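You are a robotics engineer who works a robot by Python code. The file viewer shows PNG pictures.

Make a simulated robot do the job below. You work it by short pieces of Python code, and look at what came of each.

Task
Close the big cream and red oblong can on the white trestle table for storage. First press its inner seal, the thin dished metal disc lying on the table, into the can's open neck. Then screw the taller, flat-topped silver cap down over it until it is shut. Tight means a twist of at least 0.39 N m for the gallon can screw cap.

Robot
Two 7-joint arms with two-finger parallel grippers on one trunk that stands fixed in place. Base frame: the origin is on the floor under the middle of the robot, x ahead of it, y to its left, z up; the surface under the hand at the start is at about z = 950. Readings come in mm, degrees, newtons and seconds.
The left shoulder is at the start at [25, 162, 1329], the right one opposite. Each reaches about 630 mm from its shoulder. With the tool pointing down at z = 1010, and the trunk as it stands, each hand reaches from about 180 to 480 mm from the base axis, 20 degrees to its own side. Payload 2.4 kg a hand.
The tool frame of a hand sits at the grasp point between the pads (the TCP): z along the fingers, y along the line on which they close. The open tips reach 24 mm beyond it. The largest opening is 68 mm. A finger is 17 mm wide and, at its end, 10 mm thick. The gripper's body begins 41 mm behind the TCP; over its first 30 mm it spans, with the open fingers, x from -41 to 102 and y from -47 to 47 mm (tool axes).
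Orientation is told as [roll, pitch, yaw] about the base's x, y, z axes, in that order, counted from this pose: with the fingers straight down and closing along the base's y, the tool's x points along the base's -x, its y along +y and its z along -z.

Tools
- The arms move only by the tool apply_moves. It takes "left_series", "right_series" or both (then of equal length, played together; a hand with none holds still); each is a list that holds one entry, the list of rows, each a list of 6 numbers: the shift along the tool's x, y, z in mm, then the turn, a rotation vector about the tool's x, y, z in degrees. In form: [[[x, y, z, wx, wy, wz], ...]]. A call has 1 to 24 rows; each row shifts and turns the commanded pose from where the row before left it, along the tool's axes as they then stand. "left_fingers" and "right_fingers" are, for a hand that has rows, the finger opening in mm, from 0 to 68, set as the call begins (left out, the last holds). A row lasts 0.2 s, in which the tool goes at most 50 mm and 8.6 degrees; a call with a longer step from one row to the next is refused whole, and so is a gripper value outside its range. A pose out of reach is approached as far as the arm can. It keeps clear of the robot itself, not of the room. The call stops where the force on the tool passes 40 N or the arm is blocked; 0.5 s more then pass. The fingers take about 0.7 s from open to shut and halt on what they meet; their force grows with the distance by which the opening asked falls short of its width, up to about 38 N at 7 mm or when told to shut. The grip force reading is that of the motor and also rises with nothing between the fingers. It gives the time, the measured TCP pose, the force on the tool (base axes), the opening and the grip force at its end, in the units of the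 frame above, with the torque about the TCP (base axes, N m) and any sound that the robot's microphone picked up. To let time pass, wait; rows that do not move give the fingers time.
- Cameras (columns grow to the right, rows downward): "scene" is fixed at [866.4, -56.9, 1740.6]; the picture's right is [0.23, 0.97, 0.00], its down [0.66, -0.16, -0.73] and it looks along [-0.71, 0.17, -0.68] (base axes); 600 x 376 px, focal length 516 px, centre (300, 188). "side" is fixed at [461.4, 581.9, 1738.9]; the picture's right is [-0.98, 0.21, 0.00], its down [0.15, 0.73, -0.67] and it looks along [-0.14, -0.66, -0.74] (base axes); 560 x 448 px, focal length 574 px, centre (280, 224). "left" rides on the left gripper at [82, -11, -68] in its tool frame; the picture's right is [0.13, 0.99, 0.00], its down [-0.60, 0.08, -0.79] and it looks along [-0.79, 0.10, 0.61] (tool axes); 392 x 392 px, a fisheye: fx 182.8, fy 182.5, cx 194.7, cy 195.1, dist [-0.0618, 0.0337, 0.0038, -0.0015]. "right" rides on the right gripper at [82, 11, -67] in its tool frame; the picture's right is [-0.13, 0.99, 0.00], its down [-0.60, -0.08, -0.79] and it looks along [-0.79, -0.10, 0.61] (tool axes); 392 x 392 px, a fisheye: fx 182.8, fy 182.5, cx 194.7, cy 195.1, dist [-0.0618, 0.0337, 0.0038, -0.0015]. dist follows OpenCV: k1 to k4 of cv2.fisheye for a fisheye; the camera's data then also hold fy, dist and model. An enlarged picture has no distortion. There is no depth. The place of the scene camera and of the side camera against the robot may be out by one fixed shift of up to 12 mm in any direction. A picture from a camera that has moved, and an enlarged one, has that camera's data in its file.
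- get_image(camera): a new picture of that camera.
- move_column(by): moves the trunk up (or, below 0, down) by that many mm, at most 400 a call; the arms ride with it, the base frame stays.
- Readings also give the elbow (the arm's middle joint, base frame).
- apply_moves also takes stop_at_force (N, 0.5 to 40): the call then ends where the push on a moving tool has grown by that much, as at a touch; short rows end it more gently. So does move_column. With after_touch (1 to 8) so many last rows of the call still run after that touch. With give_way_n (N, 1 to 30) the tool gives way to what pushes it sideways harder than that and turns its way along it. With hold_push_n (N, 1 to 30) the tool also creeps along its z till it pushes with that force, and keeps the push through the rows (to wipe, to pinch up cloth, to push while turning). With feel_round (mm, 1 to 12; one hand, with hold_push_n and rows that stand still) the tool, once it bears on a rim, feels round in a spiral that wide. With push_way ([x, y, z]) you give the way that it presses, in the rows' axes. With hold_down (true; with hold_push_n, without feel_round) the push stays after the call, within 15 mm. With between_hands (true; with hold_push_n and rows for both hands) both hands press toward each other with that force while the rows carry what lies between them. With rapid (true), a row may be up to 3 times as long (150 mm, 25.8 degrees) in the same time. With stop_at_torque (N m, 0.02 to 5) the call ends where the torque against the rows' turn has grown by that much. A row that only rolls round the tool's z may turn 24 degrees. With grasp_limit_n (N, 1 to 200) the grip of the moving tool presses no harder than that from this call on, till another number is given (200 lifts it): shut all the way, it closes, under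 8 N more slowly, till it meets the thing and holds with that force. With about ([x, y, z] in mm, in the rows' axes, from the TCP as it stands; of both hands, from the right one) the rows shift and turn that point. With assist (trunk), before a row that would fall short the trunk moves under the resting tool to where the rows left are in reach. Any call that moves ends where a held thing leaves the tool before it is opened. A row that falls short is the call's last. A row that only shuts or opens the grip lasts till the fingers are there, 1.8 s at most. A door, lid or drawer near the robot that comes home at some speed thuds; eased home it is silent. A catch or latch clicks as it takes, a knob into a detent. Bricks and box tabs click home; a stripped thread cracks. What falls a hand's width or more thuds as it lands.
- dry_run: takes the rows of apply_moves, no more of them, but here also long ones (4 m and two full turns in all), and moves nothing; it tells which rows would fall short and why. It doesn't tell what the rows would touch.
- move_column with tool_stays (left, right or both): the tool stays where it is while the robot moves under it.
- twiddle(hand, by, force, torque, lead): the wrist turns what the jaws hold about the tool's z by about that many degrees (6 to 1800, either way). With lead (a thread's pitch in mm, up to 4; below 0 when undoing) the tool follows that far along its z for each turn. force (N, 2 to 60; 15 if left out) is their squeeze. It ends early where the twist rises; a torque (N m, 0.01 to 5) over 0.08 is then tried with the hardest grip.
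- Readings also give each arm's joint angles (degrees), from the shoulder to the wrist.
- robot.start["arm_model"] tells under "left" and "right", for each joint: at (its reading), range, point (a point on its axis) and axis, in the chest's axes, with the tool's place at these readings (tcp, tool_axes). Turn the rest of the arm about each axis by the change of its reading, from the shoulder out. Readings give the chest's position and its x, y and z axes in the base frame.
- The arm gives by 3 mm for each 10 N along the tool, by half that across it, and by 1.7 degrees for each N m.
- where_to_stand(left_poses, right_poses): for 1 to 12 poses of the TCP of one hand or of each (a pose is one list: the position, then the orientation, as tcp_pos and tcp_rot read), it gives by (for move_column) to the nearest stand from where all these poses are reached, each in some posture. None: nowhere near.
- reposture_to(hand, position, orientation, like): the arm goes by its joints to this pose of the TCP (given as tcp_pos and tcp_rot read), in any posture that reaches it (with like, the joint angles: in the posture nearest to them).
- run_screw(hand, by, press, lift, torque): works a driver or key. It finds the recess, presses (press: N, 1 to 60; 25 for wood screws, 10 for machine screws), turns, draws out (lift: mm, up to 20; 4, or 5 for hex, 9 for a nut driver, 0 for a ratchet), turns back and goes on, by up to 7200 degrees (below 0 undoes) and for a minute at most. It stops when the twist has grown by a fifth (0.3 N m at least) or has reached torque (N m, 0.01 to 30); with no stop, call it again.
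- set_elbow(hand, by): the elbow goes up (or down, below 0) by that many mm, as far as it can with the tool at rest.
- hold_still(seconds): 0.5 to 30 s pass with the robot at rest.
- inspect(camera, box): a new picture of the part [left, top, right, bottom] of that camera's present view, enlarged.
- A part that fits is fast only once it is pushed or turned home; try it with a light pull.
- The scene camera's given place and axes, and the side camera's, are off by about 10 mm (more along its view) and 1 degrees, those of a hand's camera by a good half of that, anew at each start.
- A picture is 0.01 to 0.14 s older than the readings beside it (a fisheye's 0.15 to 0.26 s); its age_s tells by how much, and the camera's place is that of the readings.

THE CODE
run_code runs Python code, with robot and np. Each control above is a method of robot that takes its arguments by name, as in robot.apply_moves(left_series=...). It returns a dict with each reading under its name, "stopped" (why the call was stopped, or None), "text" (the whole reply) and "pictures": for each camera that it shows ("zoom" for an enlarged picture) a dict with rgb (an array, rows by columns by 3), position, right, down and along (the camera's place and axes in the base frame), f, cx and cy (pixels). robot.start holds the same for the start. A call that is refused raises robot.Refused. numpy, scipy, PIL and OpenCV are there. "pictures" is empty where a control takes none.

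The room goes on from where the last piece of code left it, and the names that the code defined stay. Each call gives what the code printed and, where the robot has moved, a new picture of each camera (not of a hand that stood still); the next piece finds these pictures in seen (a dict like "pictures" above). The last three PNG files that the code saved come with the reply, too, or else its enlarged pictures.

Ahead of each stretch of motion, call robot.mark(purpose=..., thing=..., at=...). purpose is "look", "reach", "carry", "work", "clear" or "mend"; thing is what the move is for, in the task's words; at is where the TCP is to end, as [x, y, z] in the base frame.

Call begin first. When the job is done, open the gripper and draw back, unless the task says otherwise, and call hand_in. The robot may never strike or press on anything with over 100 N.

Request:
begin()

```text
The code runs in /workdir/runs/start0.
time: 0.0
left_tcp_pos: [406.2, 218.2, 1409.7]
left_tcp_rot: [0.0, 0.0, -0.1]
left_wrist_force: [-0.5, -0.2, 0.3]
left_wrist_torque: [0.01, 0.03, 0.01]
left_gripper_width: 68.2
left_finger_force: 0.1
left_joint angles: [132.9, 23.2, -116.4, 37.3, -60.4, 115.1, -168.2]
left_elbow: [205.9, 236.4, 1472.5]
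right_tcp_pos: [354.1, -106.2, 1447.5]
right_tcp_rot: [-0.1, 0.1, 0.0]
right_wrist_force: [-0.2, 0.4, 0.0]
right_wrist_torque: [-0.01, 0.01, 0.01]
right_gripper_width: 67.9
right_finger_force: 0.1
right_joint angles: [142.2, 16.6, -111.8, 53.2, -47.6, 115.0, -143.3]
right_elbow: [177.1, -206.3, 1505.6]
trunk travel left (down, up): [-542.0, 308.0]
chest position: [12.1, 1.5, 1328.0]
chest axes: [[0.9997, -0.0002, -0.0252], [0.0002, 1.0, -0.0006], [0.0252, 0.0006, 0.9997]]
at 0 s; pictures: scene, right, left, side
```

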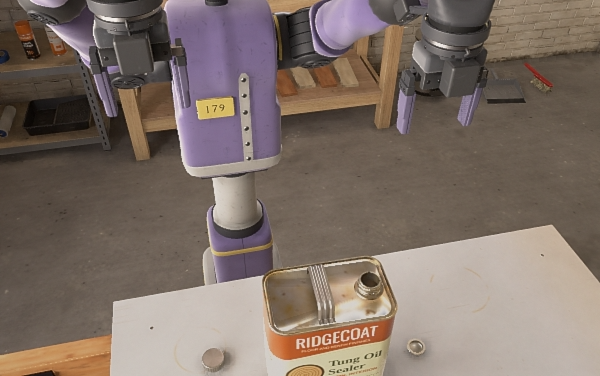

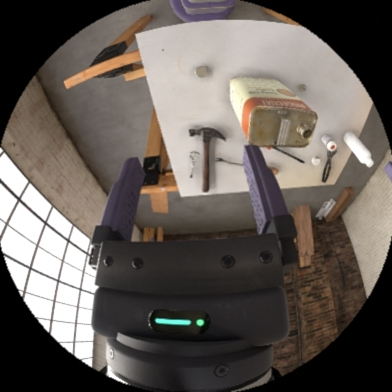

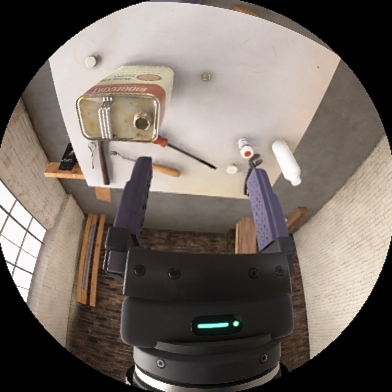

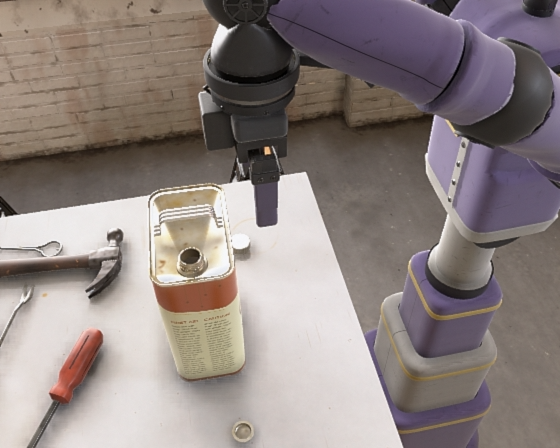

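```python
import json
print({k:v for k,v in robot.start.items() if k not in('pictures','text')})
for k,p in robot.start['pictures'].items():
    print(k,{a:b for a,b in p.items() if a!='rgb'})
from PIL import Image
Z={}
def insp(name,cam,box):
    r=robot.inspect(camera=cam,box=box)
    p=r['pictures']['zoom']; Z[name]=p
    Image.fromarray(p['rgb']).save(name+'.png')
    print(name,p['rgb'].shape,{a:b for a,b in p.items() if a!='rgb'})
    return p
insp('a1','scene',[335,255,405,315]);
insp('a2','scene',[390,325,440,370]);
insp('a3','scene',[188,335,238,376]);
```

```text
{'stopped': None, 'time': 0.0, 'left_tcp_pos': [406.2, 218.2, 1409.7], 'left_tcp_rot': [0.0, 0.0, -0.1], 'left_wrist_force': [-0.5, -0.2, 0.3], 'left_wrist_torque': [0.01, 0.03, 0.01], 'left_gripper_width': 68.2, 'left_finger_force': 0.1, 'left_joint angles': [132.9, 23.2, -116.4, 37.3, -60.4, 115.1, -168.2], 'left_elbow': [205.9, 236.4, 1472.5], 'right_tcp_pos': [354.1, -106.2, 1447.5], 'right_tcp_rot': [-0.1, 0.1, 0.0], 'right_wrist_force': [-0.2, 0.4, 0.0], 'right_wrist_torque': [-0.01, 0.01, 0.01], 'right_gripper_width': 67.9, 'right_finger_force': 0.1, 'right_joint angles': [142.2, 16.6, -111.8, 53.2, -47.6, 115.0, -143.3], 'right_elbow': [177.1, -206.3, 1505.6], 'trunk travel left (down, up)': [-542.0, 308.0], 'chest position': [12.1, 1.5, 1328.0], 'chest axes': [[0.9997, -0.0002, -0.0252], [0.0002, 1.0, -0.0006], [0.0252, 0.0006, 0.9997]], 'arm_model': {'left': {'at': [132.91, 23.25, -116.41, 37.3, -60.39, 115.1, -168.25], 'range': [[-66.0, 170.0], [-23.0, 147.0], [-147.0, 147.0], [2.0, 144.0], [-164.0, 164.0], [-115.0, 115.0], [-172.0, 172.0]], 'point': [[13.7, 100.4, 0.3], [13.7, 161.5, 0.3], [61.8, 189.8, 45.5], [188.7, 234.3, 148.6], [249.3, 244.6, 192.1], [380.5, 216.9, 259.7], [382.1, 216.9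, 204.7]], 'axis': [[0.0, -1.0, -0.0006], [-0.6843, -0.0004, 0.7292], [-0.67, -0.3944, -0.629], [0.4848, 0.4092, -0.773], [-0.8736, 0.1849, -0.4501], [0.2037, 0.979, 0.0067], [-0.0297, -0.0007, 0.9996]], 'slides': [False, False, False, False, False, False, False], 'tcp': [385.4, 217.0, 93.8], 'tool_axes': [[-0.9996, 0.0001, -0.0297], [0.0001, 1.0, 0.0007], [0.0297, 0.0007, -0.9996]]}, 'right': {'at': [142.21, 16.56, -111.76, 53.24, -47.56, 114.97, -143.26], 'range': [[-66.0, 170.0], [-23.0, 147.0], [-147.0, 147.0], [2.0, 144.0], [-164.0, 164.0], [-115.0, 115.0], [-172.0, 172.0]], 'point': [[13.7, -101.8, 0.2], [13.7, -163.0, 0.2], [55.6, -183.5, 54.7], [165.3, -207.9, 181.6], [220.8, -189.5, 229.0], [328.0, -108.1, 295.5], [329.6, -108.1, 240.5]], 'axis': [[0.0, -1.0, -0.0006], [0.7931, 0.0004, -0.609], [0.5838, -0.2854, 0.7601], [-0.6723, 0.355, 0.6496], [0.7141, 0.5425, 0.4425], [-0.5978, 0.8015, -0.0178], [0.0289, -0.0007, -0.9996]], 'slides': [False, False, False, False, False, False, False], 'tcp': [332.8, -108.2, 129.5], 'tool_axes': [[-0.9996, 0.0001, -0.0289], [0.0002, 1.0, -0.0007], [0.0289, -0.0007, -0.9996]]}}}
scene {'position': array([ 866.4,  -56.9, 1740.6]), 'right': array([0.2307, 0.973 , 0.    ]), 'down': array([ 0.662 , -0.1569, -0.7328]), 'along': array([-0.7131,  0.169 , -0.6804]), 'f': 516.5, 'cx': 300.0, 'cy': 188.0, 'age_s': 0.115}
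right {'position': array([ 270.7,  -95.7, 1514.8]), 'right': array([ 0.1285,  0.9917, -0.0017]), 'down': array([ 0.6055, -0.0772,  0.7921]), 'along': array([ 0.7854, -0.1029, -0.6103]), 'f': 182.8, 'cx': 194.7, 'cy': 195.1, 'fy': 182.5, 'dist': array([-0.0618,  0.0337,  0.0038, -0.0015]), 'model': 'fisheye', 'age_s': 0.171}
left {'position': array([ 322.7,  207.9, 1478.9]), 'right': array([-1.289e-01,  9.917e-01,  8.000e-04]), 'down': array([0.6057, 0.0781, 0.7918]), 'along': array([ 0.7851,  0.1026, -0.6107]), 'f': 182.8, 'cx': 194.7, 'cy': 195.1, 'fy': 182.5, 'dist': array([-0.0618,  0.0337,  0.0038, -0.0015]), 'model': 'fisheye', 'age_s': 0.178}
side {'position': array([ 461.4,  581.9, 1738.9]), 'right': array([-0.9783,  0.2073,  0.    ]), 'down': array([ 0.1536,  0.7252, -0.6712]), 'along': array([-0.1391, -0.6566, -0.7413]), 'f': 573.7, 'cx': 280.0, 'cy': 224.0, 'age_s': 0.072}
a1 (376, 600, 3) {'position': array([ 866.4,  -56.9, 1740.6]), 'right': array([0.2307, 0.973 , 0.    ]), 'down': array([ 0.662 , -0.1569, -0.7328]), 'along': array([-0.7131,  0.169 , -0.6804]), 'f': 3236.9, 'cx': -138.7, 'cy': -419.9, 'age_s': 0.115}
a2 (376, 600, 3) {'position': array([ 866.4,  -56.9, 1740.6]), 'right': array([0.2307, 0.973 , 0.    ]), 'down': array([ 0.662 , -0.1569, -0.7328]), 'along': array([-0.7131,  0.169 , -0.6804]), 'f': 4315.9, 'cx': -660.9, 'cy': -1144.7, 'age_s': 0.115}
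a3 (376, 600, 3) {'position': array([ 866.4,  -56.9, 1740.6]), 'right': array([0.2307, 0.973 , 0.    ]), 'down': array([ 0.662 , -0.1569, -0.7328]), 'along': array([-0.7131,  0.169 , -0.6804]), 'f': 4736.9, 'cx': 1097.9, 'cy': -1348.1, 'age_s': 0.115}
at 0 s; pictures: a1.png, a2.png, a3.png
```

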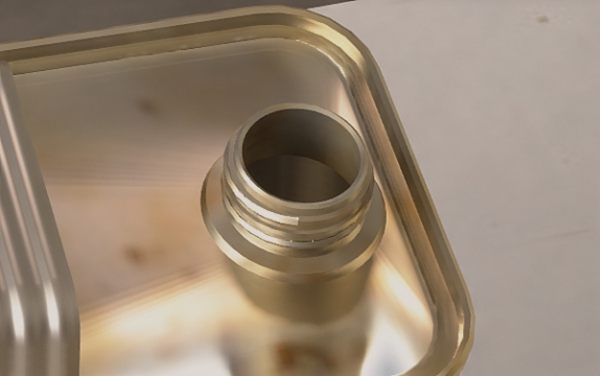

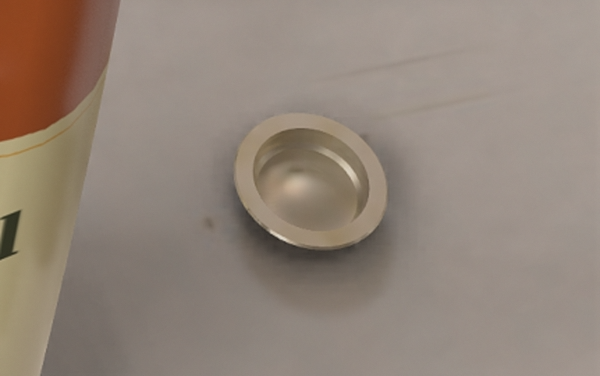

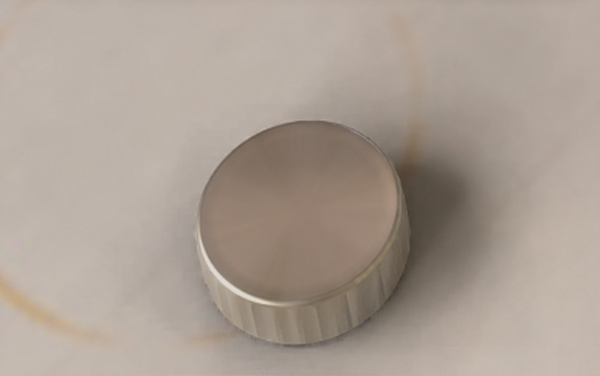

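```python
insp('b1','side',[162,238,222,286]);
insp('b2','side',[218,408,268,448]);
insp('b3','side',[216,223,266,263]);
```

```text
b1 (448, 560, 3) {'position': array([ 461.4,  581.9, 1738.9]), 'right': array([-0.9783,  0.2073,  0.    ]), 'down': array([ 0.1536,  0.7252, -0.6712]), 'along': array([-0.1391, -0.6566, -0.7413]), 'f': 5354.7, 'cx': 1101.3, 'cy': -130.7, 'age_s': 0.072}
b2 (448, 560, 3) {'position': array([ 461.4,  581.9, 1738.9]), 'right': array([-0.9783,  0.2073,  0.    ]), 'down': array([ 0.1536,  0.7252, -0.6712]), 'along': array([-0.1391, -0.6566, -0.7413]), 'f': 6425.7, 'cx': 694.4, 'cy': -2060.8, 'age_s': 0.072}
b3 (448, 560, 3) {'position': array([ 461.4,  581.9, 1738.9]), 'right': array([-0.9783,  0.2073,  0.    ]), 'down': array([ 0.1536,  0.7252, -0.6712]), 'along': array([-0.1391, -0.6566, -0.7413]), 'f': 6425.7, 'cx': 716.8, 'cy': 11.2, 'age_s': 0.072}
at 0 s; pictures: b1.png, b2.png, b3.png
```

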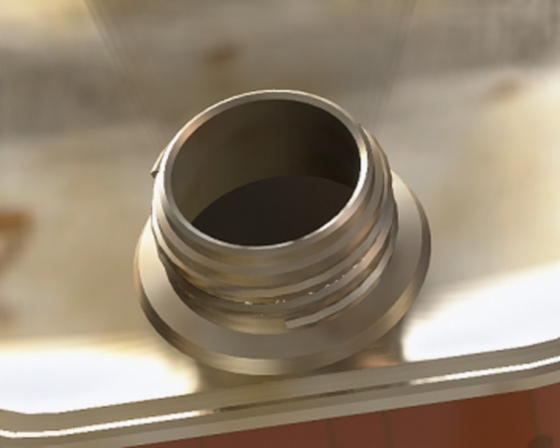

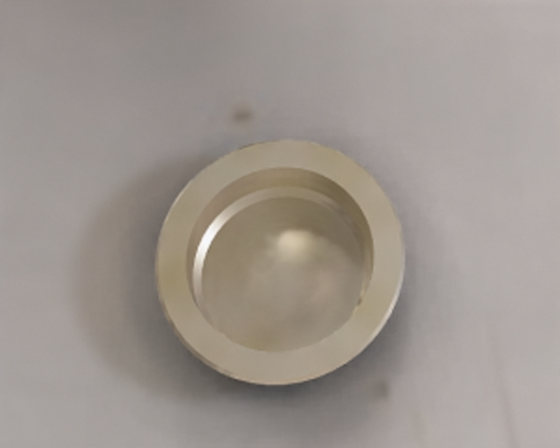

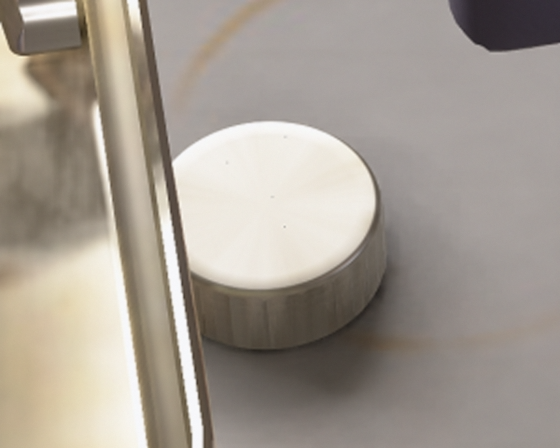

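```python
insp('c1','side',[120,170,280,390]);
insp('c2','scene',[240,245,420,376]);
insp('c3','left',[65,40,225,200]);
```

```text
c1 (448, 560, 3) {'position': array([ 461.4,  581.9, 1738.9]), 'right': array([-0.9783,  0.2073,  0.    ]), 'down': array([ 0.1536,  0.7252, -0.6712]), 'along': array([-0.1391, -0.6566, -0.7413]), 'f': 1168.3, 'cx': 442.9, 'cy': 110.0, 'age_s': 0.072}
c2 (376, 600, 3) {'position': array([ 866.4,  -56.9, 1740.6]), 'right': array([0.2307, 0.973 , 0.    ]), 'down': array([ 0.662 , -0.1569, -0.7328]), 'along': array([-0.7131,  0.169 , -0.6804]), 'f': 1482.5, 'cx': 213.9, 'cy': -163.6, 'age_s': 0.115}
c3 (392, 392, 3) {'position': array([ 322.7,  207.9, 1478.9]), 'right': array([-1.289e-01,  9.917e-01,  8.000e-04]), 'down': array([0.6057, 0.0781, 0.7918]), 'along': array([ 0.7851,  0.1026, -0.6107]), 'f': 164.7, 'cx': 353.0, 'cy': 353.0, 'age_s': 0.178}
at 0 s; pictures: c1.png, c2.png, c3.png
```

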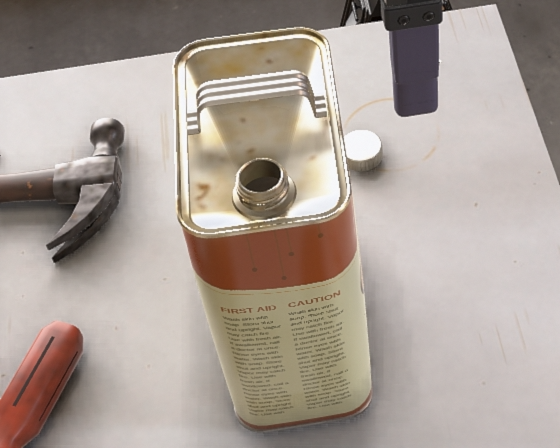

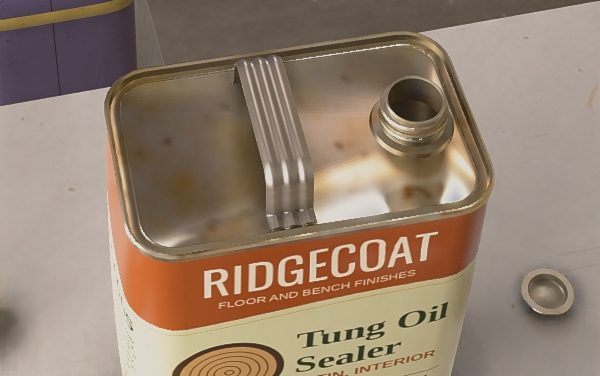

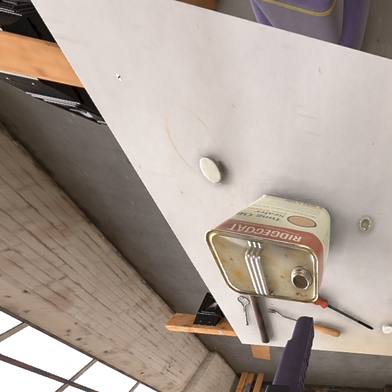

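```python
import cv2
from scipy.spatial.transform import Rotation as Rot
from scipy.optimize import least_squares
np.set_printoptions(precision=2,suppress=True,linewidth=160)
def ray(p,u,v):
    if p.get('model')=='fisheye':
        K=np.array([[p['f'],0,p['cx']],[0,p['fy'],p['cy']],[0,0,1]])
        xd=(u-p['cx'])/p['f']; yd=(v-p['cy'])/p['fy']; td=np.hypot(xd,yd); k=p['dist']
        t=td
        for i in range(30):
            g=t*(1+k[0]*t**2+k[1]*t**4+k[2]*t**6+k[3]*t**8)-td
            t-=g/(1+3*k[0]*t**2+5*k[1]*t**4+7*k[2]*t**6+9*k[3]*t**8)
        c=np.array([np.sin(t)*xd/td,np.sin(t)*yd/td,np.cos(t)])
    else:
        c=np.array([(u-p['cx'])/p['f'],(v-p['cy'])/p['f'],1.])
    d=c[0]*np.array(p['right'])+c[1]*np.array(p['down'])+c[2]*np.array(p['along'])
    return np.array(p['position'],float),d/np.linalg.norm(d)
def proj(p,X):
    X=np.atleast_2d(X)-p['position']
    c=np.stack([X@p['right'],X@p['down'],X@p['along']],1)
    if p.get('model')=='fisheye':
        r=np.hypot(c[:,0],c[:,1]); t=np.arctan2(r,c[:,2]); k=p['dist']
        td=t*(1+k[0]*t**2+k[1]*t**4+k[2]*t**6+k[3]*t**8)
        return np.stack([p['cx']+p['f']*td*c[:,0]/r,p['cy']+p['fy']*td*c[:,1]/r],1)
    return np.stack([p['cx']+p['f']*c[:,0]/c[:,2],p['cy']+p['f']*c[:,1]/c[:,2]],1)
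def tri(*rs):
    A=np.zeros((3,3));b=np.zeros(3)
    for o,d in rs:
        M=np.eye(3)-np.outer(d,d);A+=M;b+=M@o
    X=np.linalg.solve(A,b)
    return X,np.array([np.linalg.norm(np.cross(X-o,d)) for o,d in rs])
def onz(r,z):
    o,d=r; return o+d*(z-o[2])/d[2]
P0=robot.start['pictures']
print('neck',tri(ray(Z['a1'],301,156),ray(Z['b1'],266,170)))
print('seal',tri(ray(Z['a2'],311,180),ray(Z['b2'],280,260)))
print('cap',tri(ray(Z['a3'],299,212),ray(Z['b3'],271,205)))
print('neck4',tri(ray(Z['a1'],301,156),ray(Z['b1'],266,170),ray(P0['left'],143,123),ray(P0['right'],308,134)))
print('seal4',tri(ray(Z['a2'],311,180),ray(Z['b2'],280,260),ray(P0['left'],207,76),ray(P0['right'],302,87.5)))
print('cap4',tri(ray(Z['a3'],299,212),ray(Z['b3'],271,205),ray(P0['left'],90,61),ray(P0['right'],201,72)))
insp('d1','left',[128,106,160,138]);
insp('d2','left',[192,61,222,91]);
insp('d3','right',[186,56,216,86]);
```

```text
neck (array([ 479.62,  127.58, 1189.66]), array([3.37, 3.37]))
seal (array([448.74, 247.29, 924.65]), array([5.2, 5.2]))
cap (array([ 394.65, -100.03,  934.29]), array([4.54, 4.54]))
neck4 (array([ 482.9 ,  133.52, 1197.77]), array([7.95, 6.32, 5.73, 4.03]))
seal4 (array([451.99, 253.34, 935.21]), array([8.95, 8.57, 8.22, 2.97]))
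cap4 (array([399.66, -96.19, 942.42]), array([3.98, 7.89, 1.69, 3.43]))
d1 (392, 392, 3) {'position': array([ 322.7,  207.9, 1478.9]), 'right': array([-0.13,  0.99,  0.  ]), 'down': array([0.61, 0.08, 0.79]), 'along': array([ 0.79,  0.1 , -0.61]), 'f': 1462.3, 'cx': 655.4, 'cy': 856.3, 'age_s': 0.178}
d2 (392, 392, 3) {'position': array([ 322.7,  207.9, 1478.9]), 'right': array([-0.13,  0.99,  0.  ]), 'down': array([0.61, 0.08, 0.79]), 'along': array([ 0.79,  0.1 , -0.61]), 'f': 1344.7, 'cx': 79.1, 'cy': 1273.1, 'age_s': 0.178}
d3 (392, 392, 3) {'position': array([ 270.7,  -95.7, 1514.8]), 'right': array([ 0.13,  0.99, -0.  ]), 'down': array([ 0.61, -0.08,  0.79]), 'along': array([ 0.79, -0.1 , -0.61]), 'f': 1302.7, 'cx': 136.9, 'cy': 1300.6, 'age_s': 0.171}
at 0 s; pictures: d1.png, d2.png, d3.png
```

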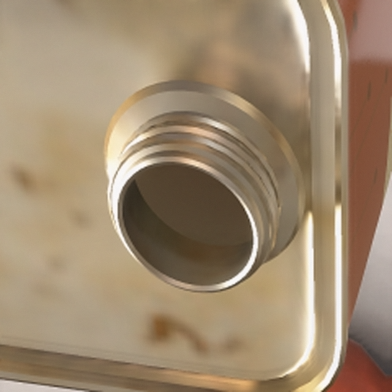

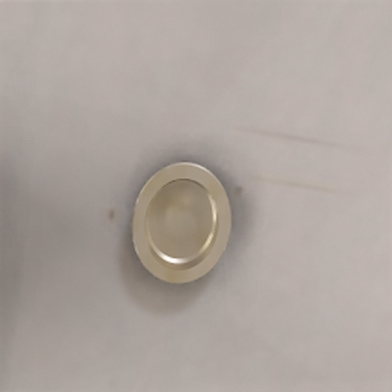

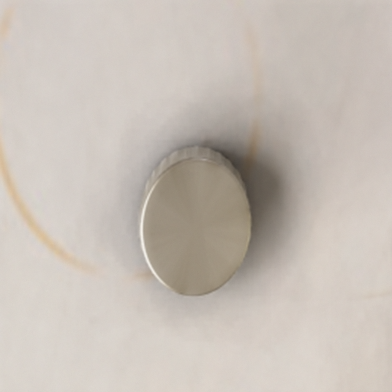

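```python
insp('e1','scene',[385,80,495,145]);
insp('e2','scene',[90,65,205,135]);
insp('e3','side',[225,165,310,235]);
for z in (1220,1240,1300):
  for x in (460,470,480,490,500):
    r=robot.where_to_stand(left_poses=[[x,133,z,0,0,0]])
    print(x,z,r['text'])
```

```text
e1 (376, 600, 3) {'position': array([ 866.4,  -56.9, 1740.6]), 'right': array([0.23, 0.97, 0.  ]), 'down': array([ 0.66, -0.16, -0.73]), 'along': array([-0.71,  0.17, -0.68]), 'f': 2817.4, 'cx': -463.6, 'cy': 599.8, 'age_s': 0.115}
e2 (376, 600, 3) {'position': array([ 866.4,  -56.9, 1740.6]), 'right': array([0.23, 0.97, 0.  ]), 'down': array([ 0.66, -0.16, -0.73]), 'along': array([-0.71,  0.17, -0.68]), 'f': 2694.9, 'cx': 1095.7, 'cy': 647.1, 'age_s': 0.115}
e3 (448, 560, 3) {'position': array([ 461.4,  581.9, 1738.9]), 'right': array([-0.98,  0.21,  0.  ]), 'down': array([ 0.15,  0.73, -0.67]), 'along': array([-0.14, -0.66, -0.74]), 'f': 3671.8, 'cx': 360.0, 'cy': 377.6, 'age_s': 0.072}
460 1220 by: 0.0
470 1220 by: None
480 1220 by: None
490 1220 by: None
500 1220 by: None
460 1240 by: None
470 1240 by: None
480 1240 by: None
490 1240 by: None
500 1240 by: None
460 1300 by: None
470 1300 by: None
480 1300 by: None
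490 1300 by: None
500 1300 by: None
at 0 s; pictures: scene, side, e1.png, e2.png, e3.png
```

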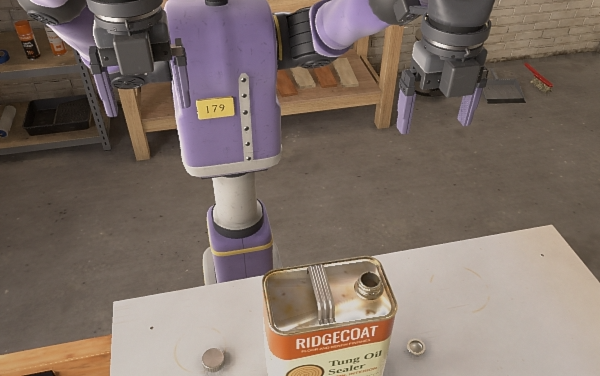

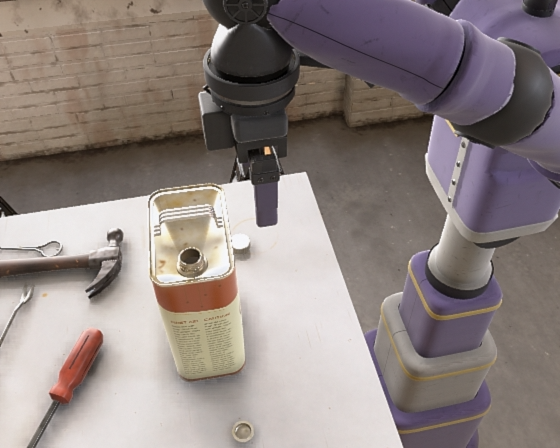

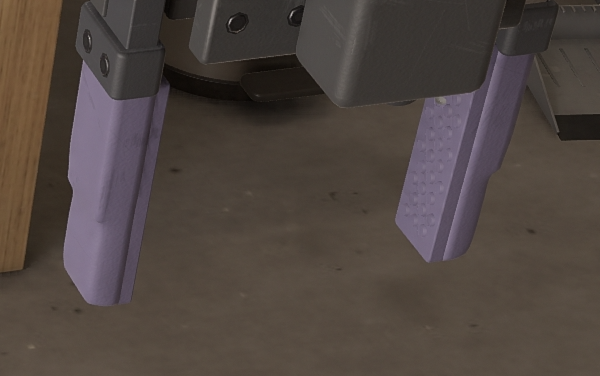

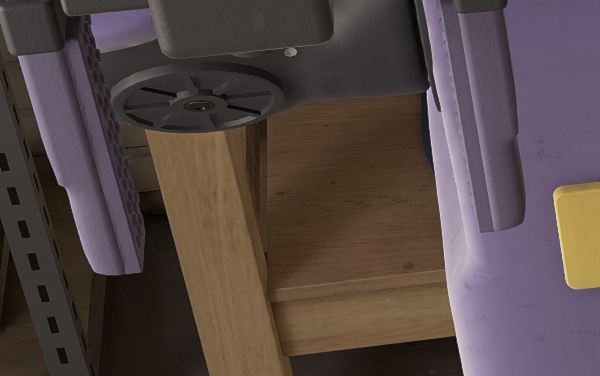

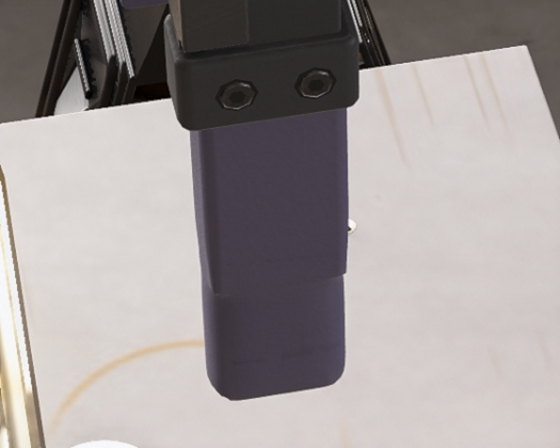

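```python
R0=np.diag([-1.,1,-1])
def Rtool(rot): return Rot.from_euler('xyz',rot,degrees=True).as_matrix()@R0
def rpy(R): return Rot.from_matrix(R@R0.T).as_euler('xyz',degrees=True)
S=robot.start
def tips(st,h):
    R=Rtool(st[h+'_tcp_rot']);t=np.array(st[h+'_tcp_pos']);w=st[h+'_gripper_width']/2
    return {(sx,sy,o):t+R@np.array([sx*8.5,sy*(w+o),24]) for sx in(-1,1) for sy in(-1,1) for o in(0,10)}
for n,h in(('e1','left'),('e2','right'),('e3','left')):
    print(n)
    for k,X in tips(S,h).items(): print(k,proj(Z[n],X)[0])
for h in('left','right'):
    print(h)
    for k,X in tips(S,h).items(): print(k,proj(P0[h],X)[0])
insp('f1','left',[120,110,280,270]);
insp('f2','right',[110,100,270,260]);
for n,h in(('f1','left'),('f2','right')):
    print(n)
    for k,X in tips(S,h).items(): print(k,proj(Z[n],X)[0])
insp('f3','right',[235,75,325,165]);
```

```text
e1
(-1, -1, 0) [143.64 241.75]
(-1, -1, 10) [ 99.83 248.03]
(-1, 1, 0) [436.09 199.8 ]
(-1, 1, 10) [478.06 193.78]
(1, -1, 0) [113.91 197.34]
(1, -1, 10) [ 70.87 203.38]
(1, 1, 0) [401.25 157.01]
(1, 1, 10) [442.5  151.22]
e2
(-1, -1, 0) [147.92 223.67]
(-1, -1, 10) [ 98.14 229.88]
(-1, 1, 0) [478.04 182.47]
(-1, 1, 10) [525.54 176.55]
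(1, -1, 0) [149.49 179.58]
(1, -1, 10) [100.78 185.53]
(1, 1, 0) [472.75 140.11]
(1, 1, 10) [519.28 134.43]
e3
(-1, -1, 0) [105.37 -28.8 ]
(-1, -1, 10) [ 94.41 -73.51]
(-1, 1, 0) [188.05 308.42]
(-1, 1, 10) [201.47 363.18]
(1, -1, 0) [221.35 -44.88]
(1, -1, 10) [209.02 -89.2 ]
(1, 1, 0) [314.29 289.23]
(1, 1, 10) [329.38 343.46]
left
(-1, -1, 0) [145.35 167.42]
(-1, -1, 10) [132.25 166.63]
(-1, 1, 0) [237.4  175.74]
(-1, 1, 10) [249.41 177.18]
(1, -1, 0) [143.95 149.08]
(1, -1, 10) [129.67 148.47]
(1, 1, 0) [244.44 159.1 ]
(1, 1, 10) [257.24 161.11]
right
(-1, -1, 0) [151.45 177.34]
(-1, -1, 10) [139.33 178.76]
(-1, 1, 0) [244.04 169.1 ]
(-1, 1, 10) [257.27 168.29]
(1, -1, 0) [144.29 160.67]
(1, -1, 10) [131.37 162.66]
(1, 1, 0) [245.56 150.72]
(1, 1, 10) [260.  150.1]
f1 (392, 392, 3) {'position': array([ 322.7,  207.9, 1478.9]), 'right': array([-0.13,  0.99,  0.  ]), 'down': array([0.61, 0.08, 0.79]), 'along': array([ 0.79,  0.1 , -0.61]), 'f': 373.5, 'cx': 180.4, 'cy': 210.6, 'age_s': 0.178}
f2 (392, 392, 3) {'position': array([ 270.7,  -95.7, 1514.8]), 'right': array([ 0.13,  0.99, -0.  ]), 'down': array([ 0.61, -0.08,  0.79]), 'along': array([ 0.79, -0.1 , -0.61]), 'f': 364.7, 'cx': 209.5, 'cy': 238.7, 'age_s': 0.171}
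f1
(-1, -1, 0) [ 75.59 151.72]
(-1, -1, 10) [ 45.24 148.88]
(-1, 1, 0) [269.97 169.92]
(-1, 1, 10) [296.76 172.42]
(1, -1, 0) [ 70.56 110.85]
(1, -1, 10) [ 36.56 107.29]
(1, 1, 0) [286.79 133.47]
(1, 1, 10) [316.37 136.57]
f2
(-1, -1, 0) [120.92 202.27]
(-1, -1, 10) [ 94.49 204.69]
(-1, 1, 0) [311.71 184.75]
(-1, 1, 10) [341.6  182.01]
(1, -1, 0) [104.27 166.71]
(1, -1, 10) [ 75.04 169.71]
(1, 1, 0) [316.79 144.92]
(1, 1, 10) [350.32 141.48]
f3 (392, 392, 3) {'position': array([ 270.7,  -95.7, 1514.8]), 'right': array([ 0.13,  0.99, -0.  ]), 'down': array([ 0.61, -0.08,  0.79]), 'along': array([ 0.79, -0.1 , -0.61]), 'f': 432.3, 'cx': -98.4, 'cy': 458.9, 'age_s': 0.171}
at 0 s; pictures: f1.png, f2.png, f3.png
```

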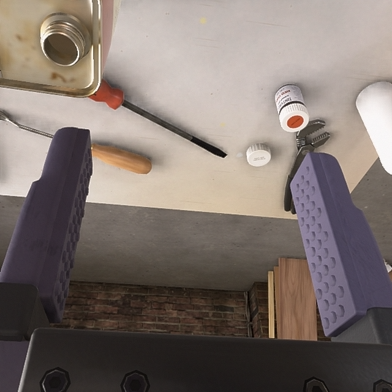

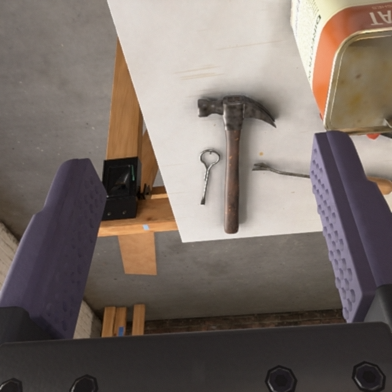

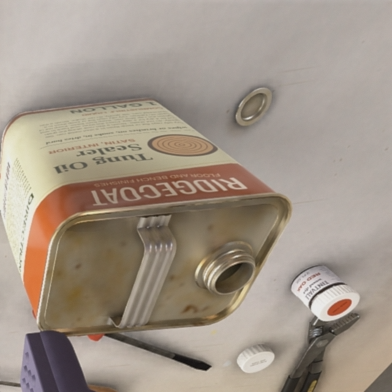

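```python
def insp_q(name,cam,box):
    p=robot.inspect(camera=cam,box=box)['pictures']['zoom']; Z[name]=p; return p
def sheet(fn,names,cols=2):
    ims=[Z[n]['rgb'] for n in names]; h=max(i.shape[0] for i in ims); w=max(i.shape[1] for i in ims)
    rows=(len(ims)+cols-1)//cols
    out=np.zeros((rows*h,cols*w,3),np.uint8)
    for i,im in enumerate(ims): out[(i//cols)*h:(i//cols)*h+im.shape[0],(i%cols)*w:(i%cols)*w+im.shape[1]]=im
    Image.fromarray(out).save(fn)
insp_q('g1','left',[125,145,170,190]);insp_q('g2','left',[232,155,277,200])
insp_q('g3','right',[113,145,158,190]);insp_q('g4','right',[228,135,273,180])
sheet('s1.png',['g1','g2']);sheet('s2.png',['g3','g4'])
insp_q('g5','right',[292,119,322,149]);insp_q('g6','right',[287,73,317,103]);insp_q('g7','left',[75,46,105,76])
sheet('s3.png',['g5','g6','g7'],3)
```

```text
at 0 s; pictures: s1.png, s2.png, s3.png
```

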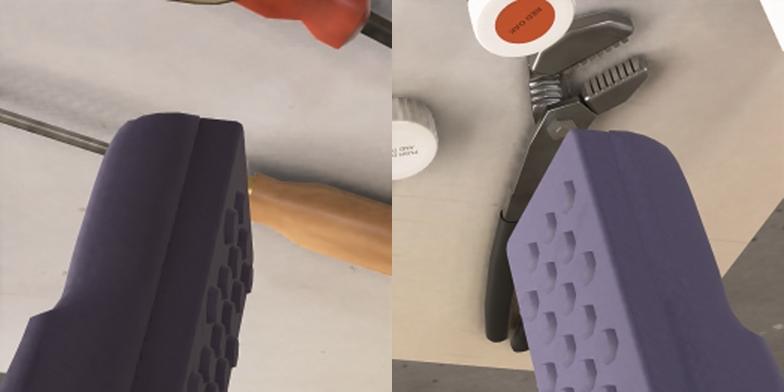

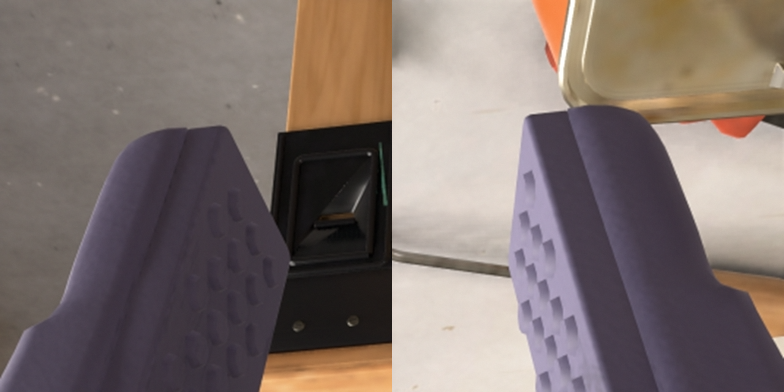

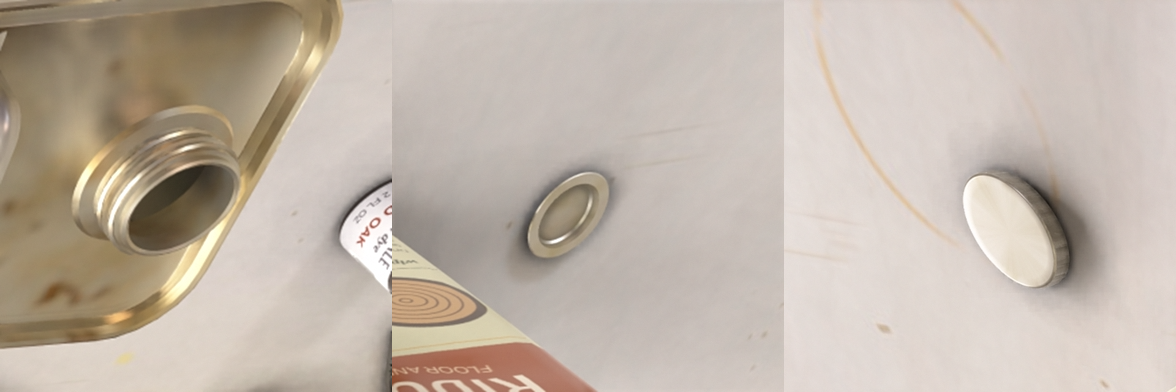

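```python
def box(u,v,s=12): return [u-s,v-s,u+s,v+s]
insp_q('h1','scene',box(113,301));insp_q('h2','scene',box(552,225));insp_q('h3','side',box(304,172));insp_q('h4','scene',box(151,327))
sheet('s1.png',['h1','h2','h3','h4'])
insp_q('i1','right',box(136,34));insp_q('i2','right',box(181,196));insp_q('i3','left',box(340,57));insp_q('i4','left',box(87,186))
insp_q('i5','left',box(232,169));insp_q('i6','right',box(316,161))
sheet('s2.png',['i1','i2','i3','i4','i5','i6'],3)
```

```text
at 0 s; pictures: s1.png, s2.png
```

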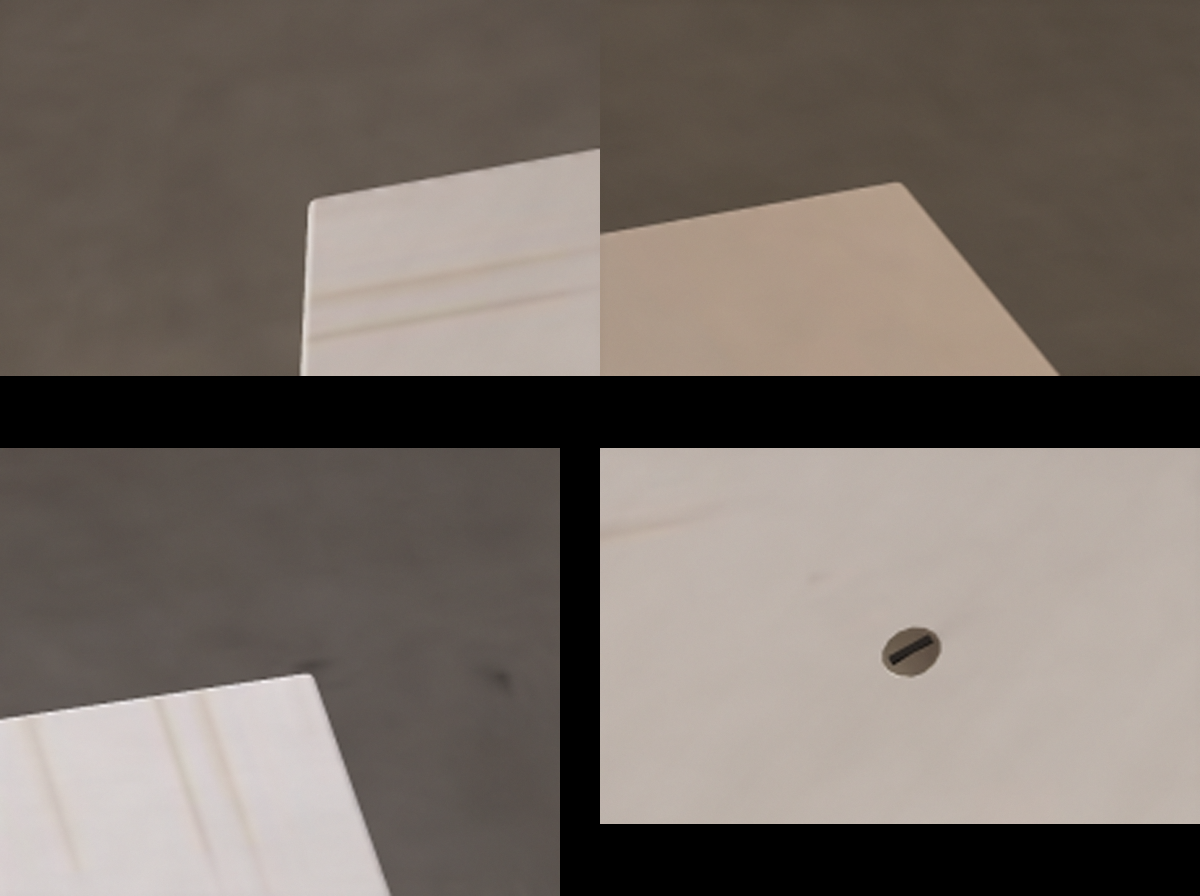

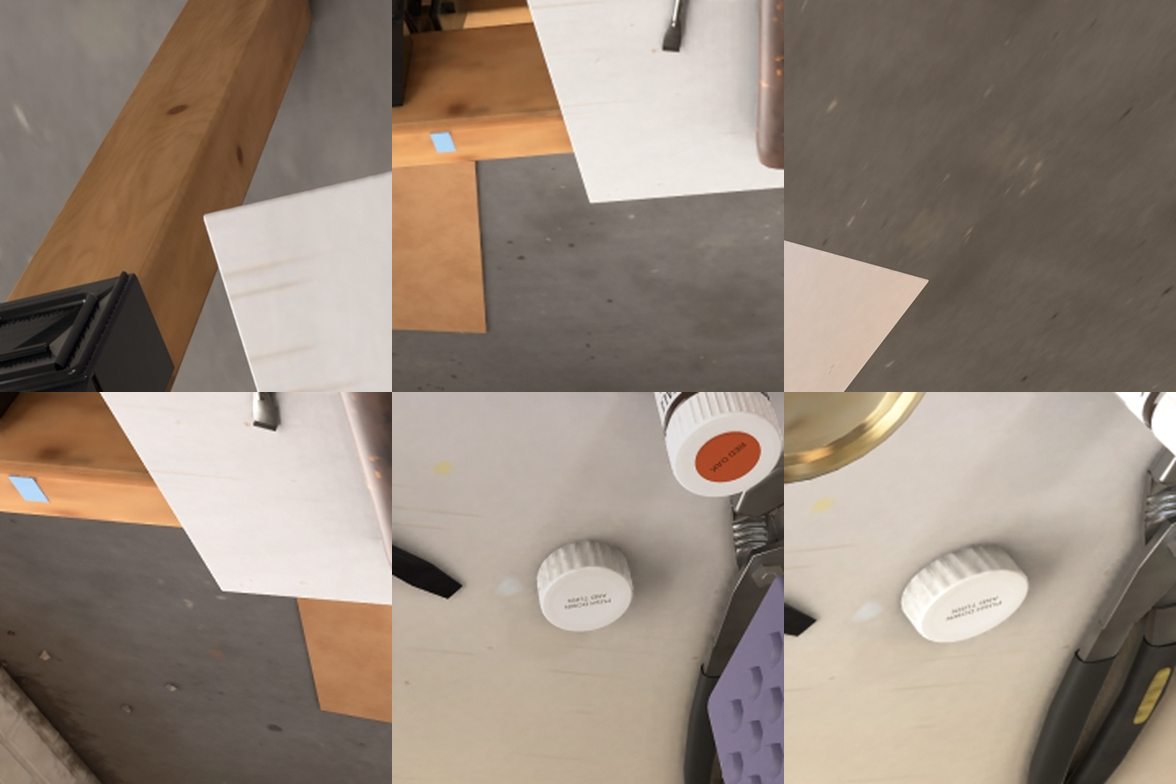

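```python
CAMS=['scene','side','left','right']
def camR(p):
    R=np.stack([p['right'],p['down'],p['along']],1); U,_,Vt=np.linalg.svd(R); return U@Vt
def corr(p,c):
    R=camR(p); q=dict(p); q['position']=np.array(p['position'])+R@c[:3]
    R2=R@Rot.from_rotvec(np.radians(c[3:6])).as_matrix()
    q['right'],q['down'],q['along']=R2.T
    return q
# obs: (zoom name, cam, point name or fixed xyz, u, v, sigma px)
OBS=[('a1','scene','neck',301,156,2),('b1','side','neck',266,170,3),('d1','left','neck',187,226,1.5),('g5','right','neck',183,209,1.5),
('a2','scene','seal',311,180,2),('b2','side','seal',280,260,3),('d2','left','seal',182,222,1.5),('g6','right','seal',176,215,1.5),
('a3','scene','cap',299,210,3),('b3','side','cap',272,202,4),('d3','right','cap',195,227,1.5),('g7','left','cap',225,231,1.5),
('h1','scene','t1',310,200,5),('h3','side','t1',312,225,6),('i1','right','t1',204,216,1.5),
('h2','scene','t2',302,181,5),('i3','left','t2',145,280,1.5),
('i2','right','t3',198,203,1.5),('i4','left','t3',223,199,1.5),
('i5','left','wc',193,207,2),('i6','right','wc',191,214,2),
('i5','left','t4',52,76,2),('i6','right','t4',39,113,2),
('a2','scene','t5',208,223,2),('b2','side','t5',241,116,3),('d2','left','t5',111,214,1.5),('g6','right','t5',117,227,1.5),
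('i2','right','blue',51,142,1.5),('i4','left','blue',28,97,1.5)]
TL=tips(S,'left');TR=tips(S,'right')
# finger obs: (zoom,cam,state,hand,sx,sy,u,v,sig)
FOBS=[('e1','scene',S,'left',-1,-1,131,303,4),('e1','scene',S,'left',-1,1,428,263,4),('e1','scene',S,'left',1,1,394,220,4),
('e2','scene',S,'right',-1,-1,143,272,4),('e2','scene',S,'right',1,-1,146,231,4),('e2','scene',S,'right',-1,1,478,234,4),
('g1','left',S,'left',1,-1,243,121,3),('g1','left',S,'left',-1,-1,253,245,8),('g2','left',S,'left',1,1,180,128,3),('g2','left',S,'left',-1,1,113,246,3),
('g3','right',S,'right',1,-1,226,124,3),('g3','right',S,'right',-1,-1,291,252,3),('g4','right',S,'right',1,1,133,114,3),('g4','right',S,'right',-1,1,116,247,6)]
def bundle(verbose=True):
    names=sorted({o[2] for o in OBS})
    X0=[]
    for n in names: X0.append(tri(*[ray(Z[o[0]],o[3],o[4]) for o in OBS if o[2]==n])[0])
    def res(x):
        C={c:x[6*i:6*i+6] for i,c in enumerate(CAMS)}; zt=x[24]; fw=x[25]
        X={n:x[26+3*i:29+3*i] for i,n in enumerate(names)}
        r=[]
        for z,c,n,u,v,s in OBS: r+=list((proj(corr(Z[z],C[c]),X[n])[0]-[u,v])/s)
        for z,c,st,h,sx,sy,u,v,s in FOBS:
            Pw=np.array(st[h+'_tcp_pos'])+Rtool(st[h+'_tcp_rot'])@np.array([sx*fw,sy*st[h+'_gripper_width']/2,24])
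            r+=list((proj(corr(Z[z],C[c]),Pw)[0]-[u,v])/s)
        # side: middle of outer finger's tip
        Pw=np.array(S['left_tcp_pos'])+np.array([0,41,-24]); r+=list((proj(corr(Z['e3'],C['side']),Pw)[0]-[281,392])/np.array([6,12]))
        for c in CAMS:
            k=1 if c in('scene','side') else .55
            r+=list(C[c][:3]/(np.array([9,9,13])*k))+list(C[c][3:]/(.8*k))
        for n in names:
            if n[0]=='t': r.append((X[n][2]-zt)/.7)
        r.append((fw-8.3)/.5)
        return np.array(r)
    x0=np.concatenate([np.zeros(24),[950,8.5],np.ravel(X0)])
    s=least_squares(res,x0)
    cov=np.linalg.inv(s.jac.T@s.jac); sd=np.sqrt(np.diag(cov)); x=s.x
    C={c:x[6*i:6*i+6] for i,c in enumerate(CAMS)}
    X={n:x[26+3*i:29+3*i] for i,n in enumerate(names)}
    if verbose:
        print('cost',2*s.cost,len(s.fun)-len(x),'zt',x[24],sd[24],'fw',x[25])
        for i,c in enumerate(CAMS): print(c,C[c],sd[6*i:6*i+6])
        for i,n in enumerate(names): print(n,X[n],sd[26+3*i:29+3*i])
        print(s.fun[:2*(len(OBS)+len(FOBS))+2])
    return C,X
C,X=bundle()
```

```text
cost 27.21782586821132 62 zt 949.5036061728521 1.9697852640344429 fw 7.815987562145749
scene [ 2.3  -4.28 -0.61  0.74 -0.02 -0.47] [1.62 1.91 1.09 0.18 0.13 0.08]
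side [ 2.62 -4.86 -0.67  0.08 -0.6   0.21] [1.66 1.79 2.34 0.14 0.15 0.15]
left [-5.93 -5.89  2.09 -0.17 -0.13 -0.21] [0.29 0.38 0.46 0.17 0.11 0.11]
right [2.66 3.42 7.02 0.57 0.02 0.22] [0.28 0.38 0.44 0.17 0.1  0.08]
blue [ 942.99 -339.43  933.36] [4.3  2.57 3.7 ]
cap [400.31 -89.75 963.38] [1.35 0.77 1.69]
neck [ 480.43  131.14 1207.75] [0.65 0.41 0.67]
seal [450.71 249.36 954.64] [1.27 0.9  1.68]
t1 [ 238.96 -256.39  949.52] [1.6  1.18 2.06]
t2 [240.49 647.36 949.39] [1.75 2.56 2.14]
t3 [ 995.01 -256.66  949.53] [3.99 1.98 2.11]
t4 [740.33 330.25 949.59] [2.43 1.55 2.08]
t5 [452.75 227.33 949.49] [1.28 0.87 1.75]
wc [790.44 407.91 972.25] [3.5  2.5  3.62]
[ 0.25  0.47  0.35  0.32 -0.61 -0.09  0.47  0.35 -0.56 -0.19  0.26  0.36  0.04  0.24  0.06  0.46  0.13 -0.27 -0.34  0.34 -0.24 -0.16 -0.19  0.19  0.46  0.35
  0.23 -0.37 -0.27  0.05 -0.17 -0.22  0.13  0.35 -0.08  0.02  0.07 -0.03  0.01 -0.1   0.01  0.1   0.34 -0.12 -0.29  0.05  0.23  0.26 -0.46 -0.46  0.29 -0.09
  0.1  -0.75  0.    0.04  0.   -0.03  0.75 -0.26 -0.51 -0.18  0.09  0.62  0.27 -0.34  0.06 -0.27 -1.11 -0.5   0.16  0.06  0.12  1.47 -0.48 -0.14  0.54 -0.67
  0.57 -0.44  0.11 -0.04 -0.58 -0.44 -0.12  1.82 -0.11 -1.1 ]
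at 0 s; pictures: none, as the robot has not moved
```

```python
def row(p0,Ra,p1,Rb):
    return list(Ra.T@(np.array(p1,float)-p0))+list(np.degrees(Rot.from_matrix(Ra.T@Rb).as_rotvec()))
CMD={h:(np.array(S[h+'_tcp_pos']),Rtool(S[h+'_tcp_rot'])) for h in('left','right')}
def rows_of(h,poses):
    p,R=CMD[h];out=[]
    for q,Q in poses:
        out.append([float(v) for v in row(p,R,q,Q)]);p,R=np.array(q,float),Q
    return out
def dry(h,poses):
    r=robot.dry_run(**{h+'_series':[rows_of(h,[(q[:3],Rtool(q[3:])) for q in poses])]})
    return r['text']
for x in (470,480,485,490):
    print(x,dry('left',[[x,131,1260,0,0,0],[x,131,1230,0,0,0]]))
for z in (1200,1165,1130):
    print(z,dry('left',[[480.5,131,z,0,0,0]]))
print(dry('left',[[451,249,975,0,0,0]]))
print(dry('right',[[400,-90,975,0,0,0]]))
print(dry('left',[[400,-90,975,0,0,-30]]))
for yaw in (-90,-45,0,45,90):
    print(yaw,[robot.where_to_stand(left_poses=[[*p,0,0,yaw]])['text'] for p in ([480.5,131,1230],[451,249,975],[400,-90,976])])
```

```text
470 every row is in reach
480 every row is in reach
485 left hand would fall short: row 1 (row 1: joint 7 at its end (1 is at the shoulder); short by 12.0 mm and 0.0 degrees; another posture of the arm reaches the last pose; with assist the robot looks for a place from which the rows are in reach)
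490 left hand would fall short: row 1, 2 (row 1: the arm is stretched; short by 33.0 mm and 0.0 degrees; the last pose is in reach with the trunk moved by 50.0 mm; with assist the robot looks for a place from which the rows are in reach)
1200 every row is in reach
1165 every row is in reach
1130 every row is in reach
left hand would fall short: row 1 (row 1: joint 7 at its end (1 is at the shoulder); short by 25.0 mm and 0.0 degrees; the last pose is in reach with the trunk moved by -150.0 mm; with assist the robot looks for a place from which the rows are in reach)
every row is in reach
left hand would fall short: row 1 (row 1: joint 2 at its end (1 is at the shoulder); short by 40.0 mm and 2.0 degrees; the last pose is in reach with the trunk moved by -100.0 mm; with assist the robot looks for a place from which the rows are in reach)
-90 ['by: None', 'by: -200.0', 'by: -200.0']
-45 ['by: None', 'by: -200.0', 'by: -200.0']
0 ['by: None', 'by: -200.0', 'by: -200.0']
45 ['by: None', 'by: -200.0', 'by: -200.0']
90 ['by: None', 'by: -200.0', 'by: -200.0']
at 0 s; pictures: scene, side
```

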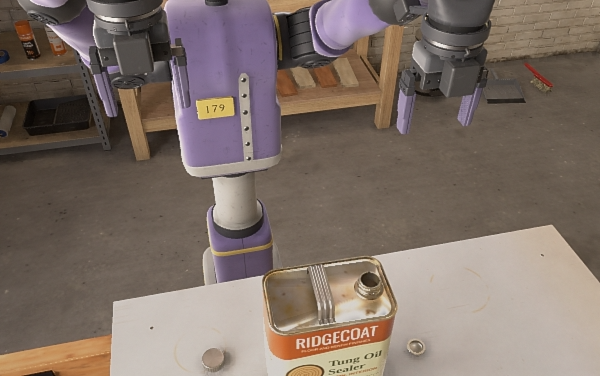

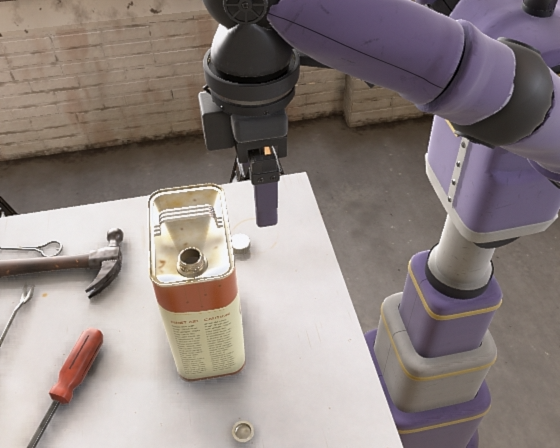

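```python
def cz(n,cam): return corr(Z[n],C[cam])
def circ(c,r,n=180,R=np.eye(3)):
    a=np.linspace(0,2*np.pi,n); return np.array(c)+r*np.stack([np.cos(a),np.sin(a),0*a],1)@R.T
def overlay(n,cam,circles,s=2,pts=()):
    p=cz(n,cam); im=cv2.resize(p['rgb'],None,fx=s,fy=s,interpolation=cv2.INTER_CUBIC).copy()
    cols=[(255,0,0),(0,255,0),(0,120,255),(255,0,255),(0,255,255),(255,255,0)]
    for i,cr in enumerate(circles):
        for u,v in proj(p,circ(cr[0],cr[1],73,*cr[2:])): cv2.circle(im,(int(round(u*s*4)),int(round(v*s*4))),5,cols[i%6],-1,cv2.LINE_AA,2)
    for P in pts:
        u,v=proj(p,P)[0]; cv2.drawMarker(im,(int(u*s),int(v*s)),(255,255,0),cv2.MARKER_CROSS,12,1)
    return im
def fitc(n,cam,pts,z):
    Pw=np.array([onz(ray(cz(n,cam),u,v),z) for u,v in pts])[:,:2]
    s=least_squares(lambda x:np.linalg.norm(Pw-x[:2],axis=1)-x[2],[*Pw.mean(0),15]);return s.x,s.fun
print('seal outer',fitc('b2','side',[(290,139),(403,245),(270,380),(158,272),(200,174),(365,168)],955.5))
print('seal inner',fitc('b2','side',[(288,167),(374,250),(272,352),(186,268)],955.5))
print('neck inner',fitc('b1','side',[(275,98),(361,160),(257,245),(171,183)],1207.8))
print('neck outer',fitc('b1','side',[(275,89),(371,160),(161,183),(200,114)],1207.8))
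print('cap top',fitc('a3','scene',[(312,120),(403,198),(286,307),(196,228)],963))
se=np.array([450.7,249.4,955.]);ne=X['neck'];ca=X['cap']
dz=lambda a,d:np.array(a)+[0,0,d]
Image.fromarray(overlay('b2','side',[(se,15.7),(se,12),(dz(se,-5),10.7)])).save('s1.png')
Image.fromarray(overlay('b1','side',[(ne,12.2),(ne,13.5),(dz(ne,-14),17.5),(dz(ne,-17),19.5)])).save('s2.png')
Image.fromarray(overlay('b3','side',[(ca,17.8),(dz(ca,-14),18.3)])).save('s3.png')
```

```text
seal outer (array([450.64, 249.37,  15.28]), array([ 0.04, -0.02, -0.01,  0.06, -0.09,  0.02]))
seal inner (array([450.76, 249.39,  11.74]), array([ 0.01, -0.01,  0.01, -0.01]))
neck inner (array([480.54, 131.11,  12.16]), array([-0.01,  0.01, -0.01,  0.01]))
neck outer (array([480.5 , 130.93,  13.45]), array([ 0.05, -0.01,  0.03, -0.06]))
cap top (array([400.65, -89.76,  18.44]), array([-0.05,  0.05, -0.05,  0.05]))
at 0 s; pictures: s1.png, s2.png, s3.png
```

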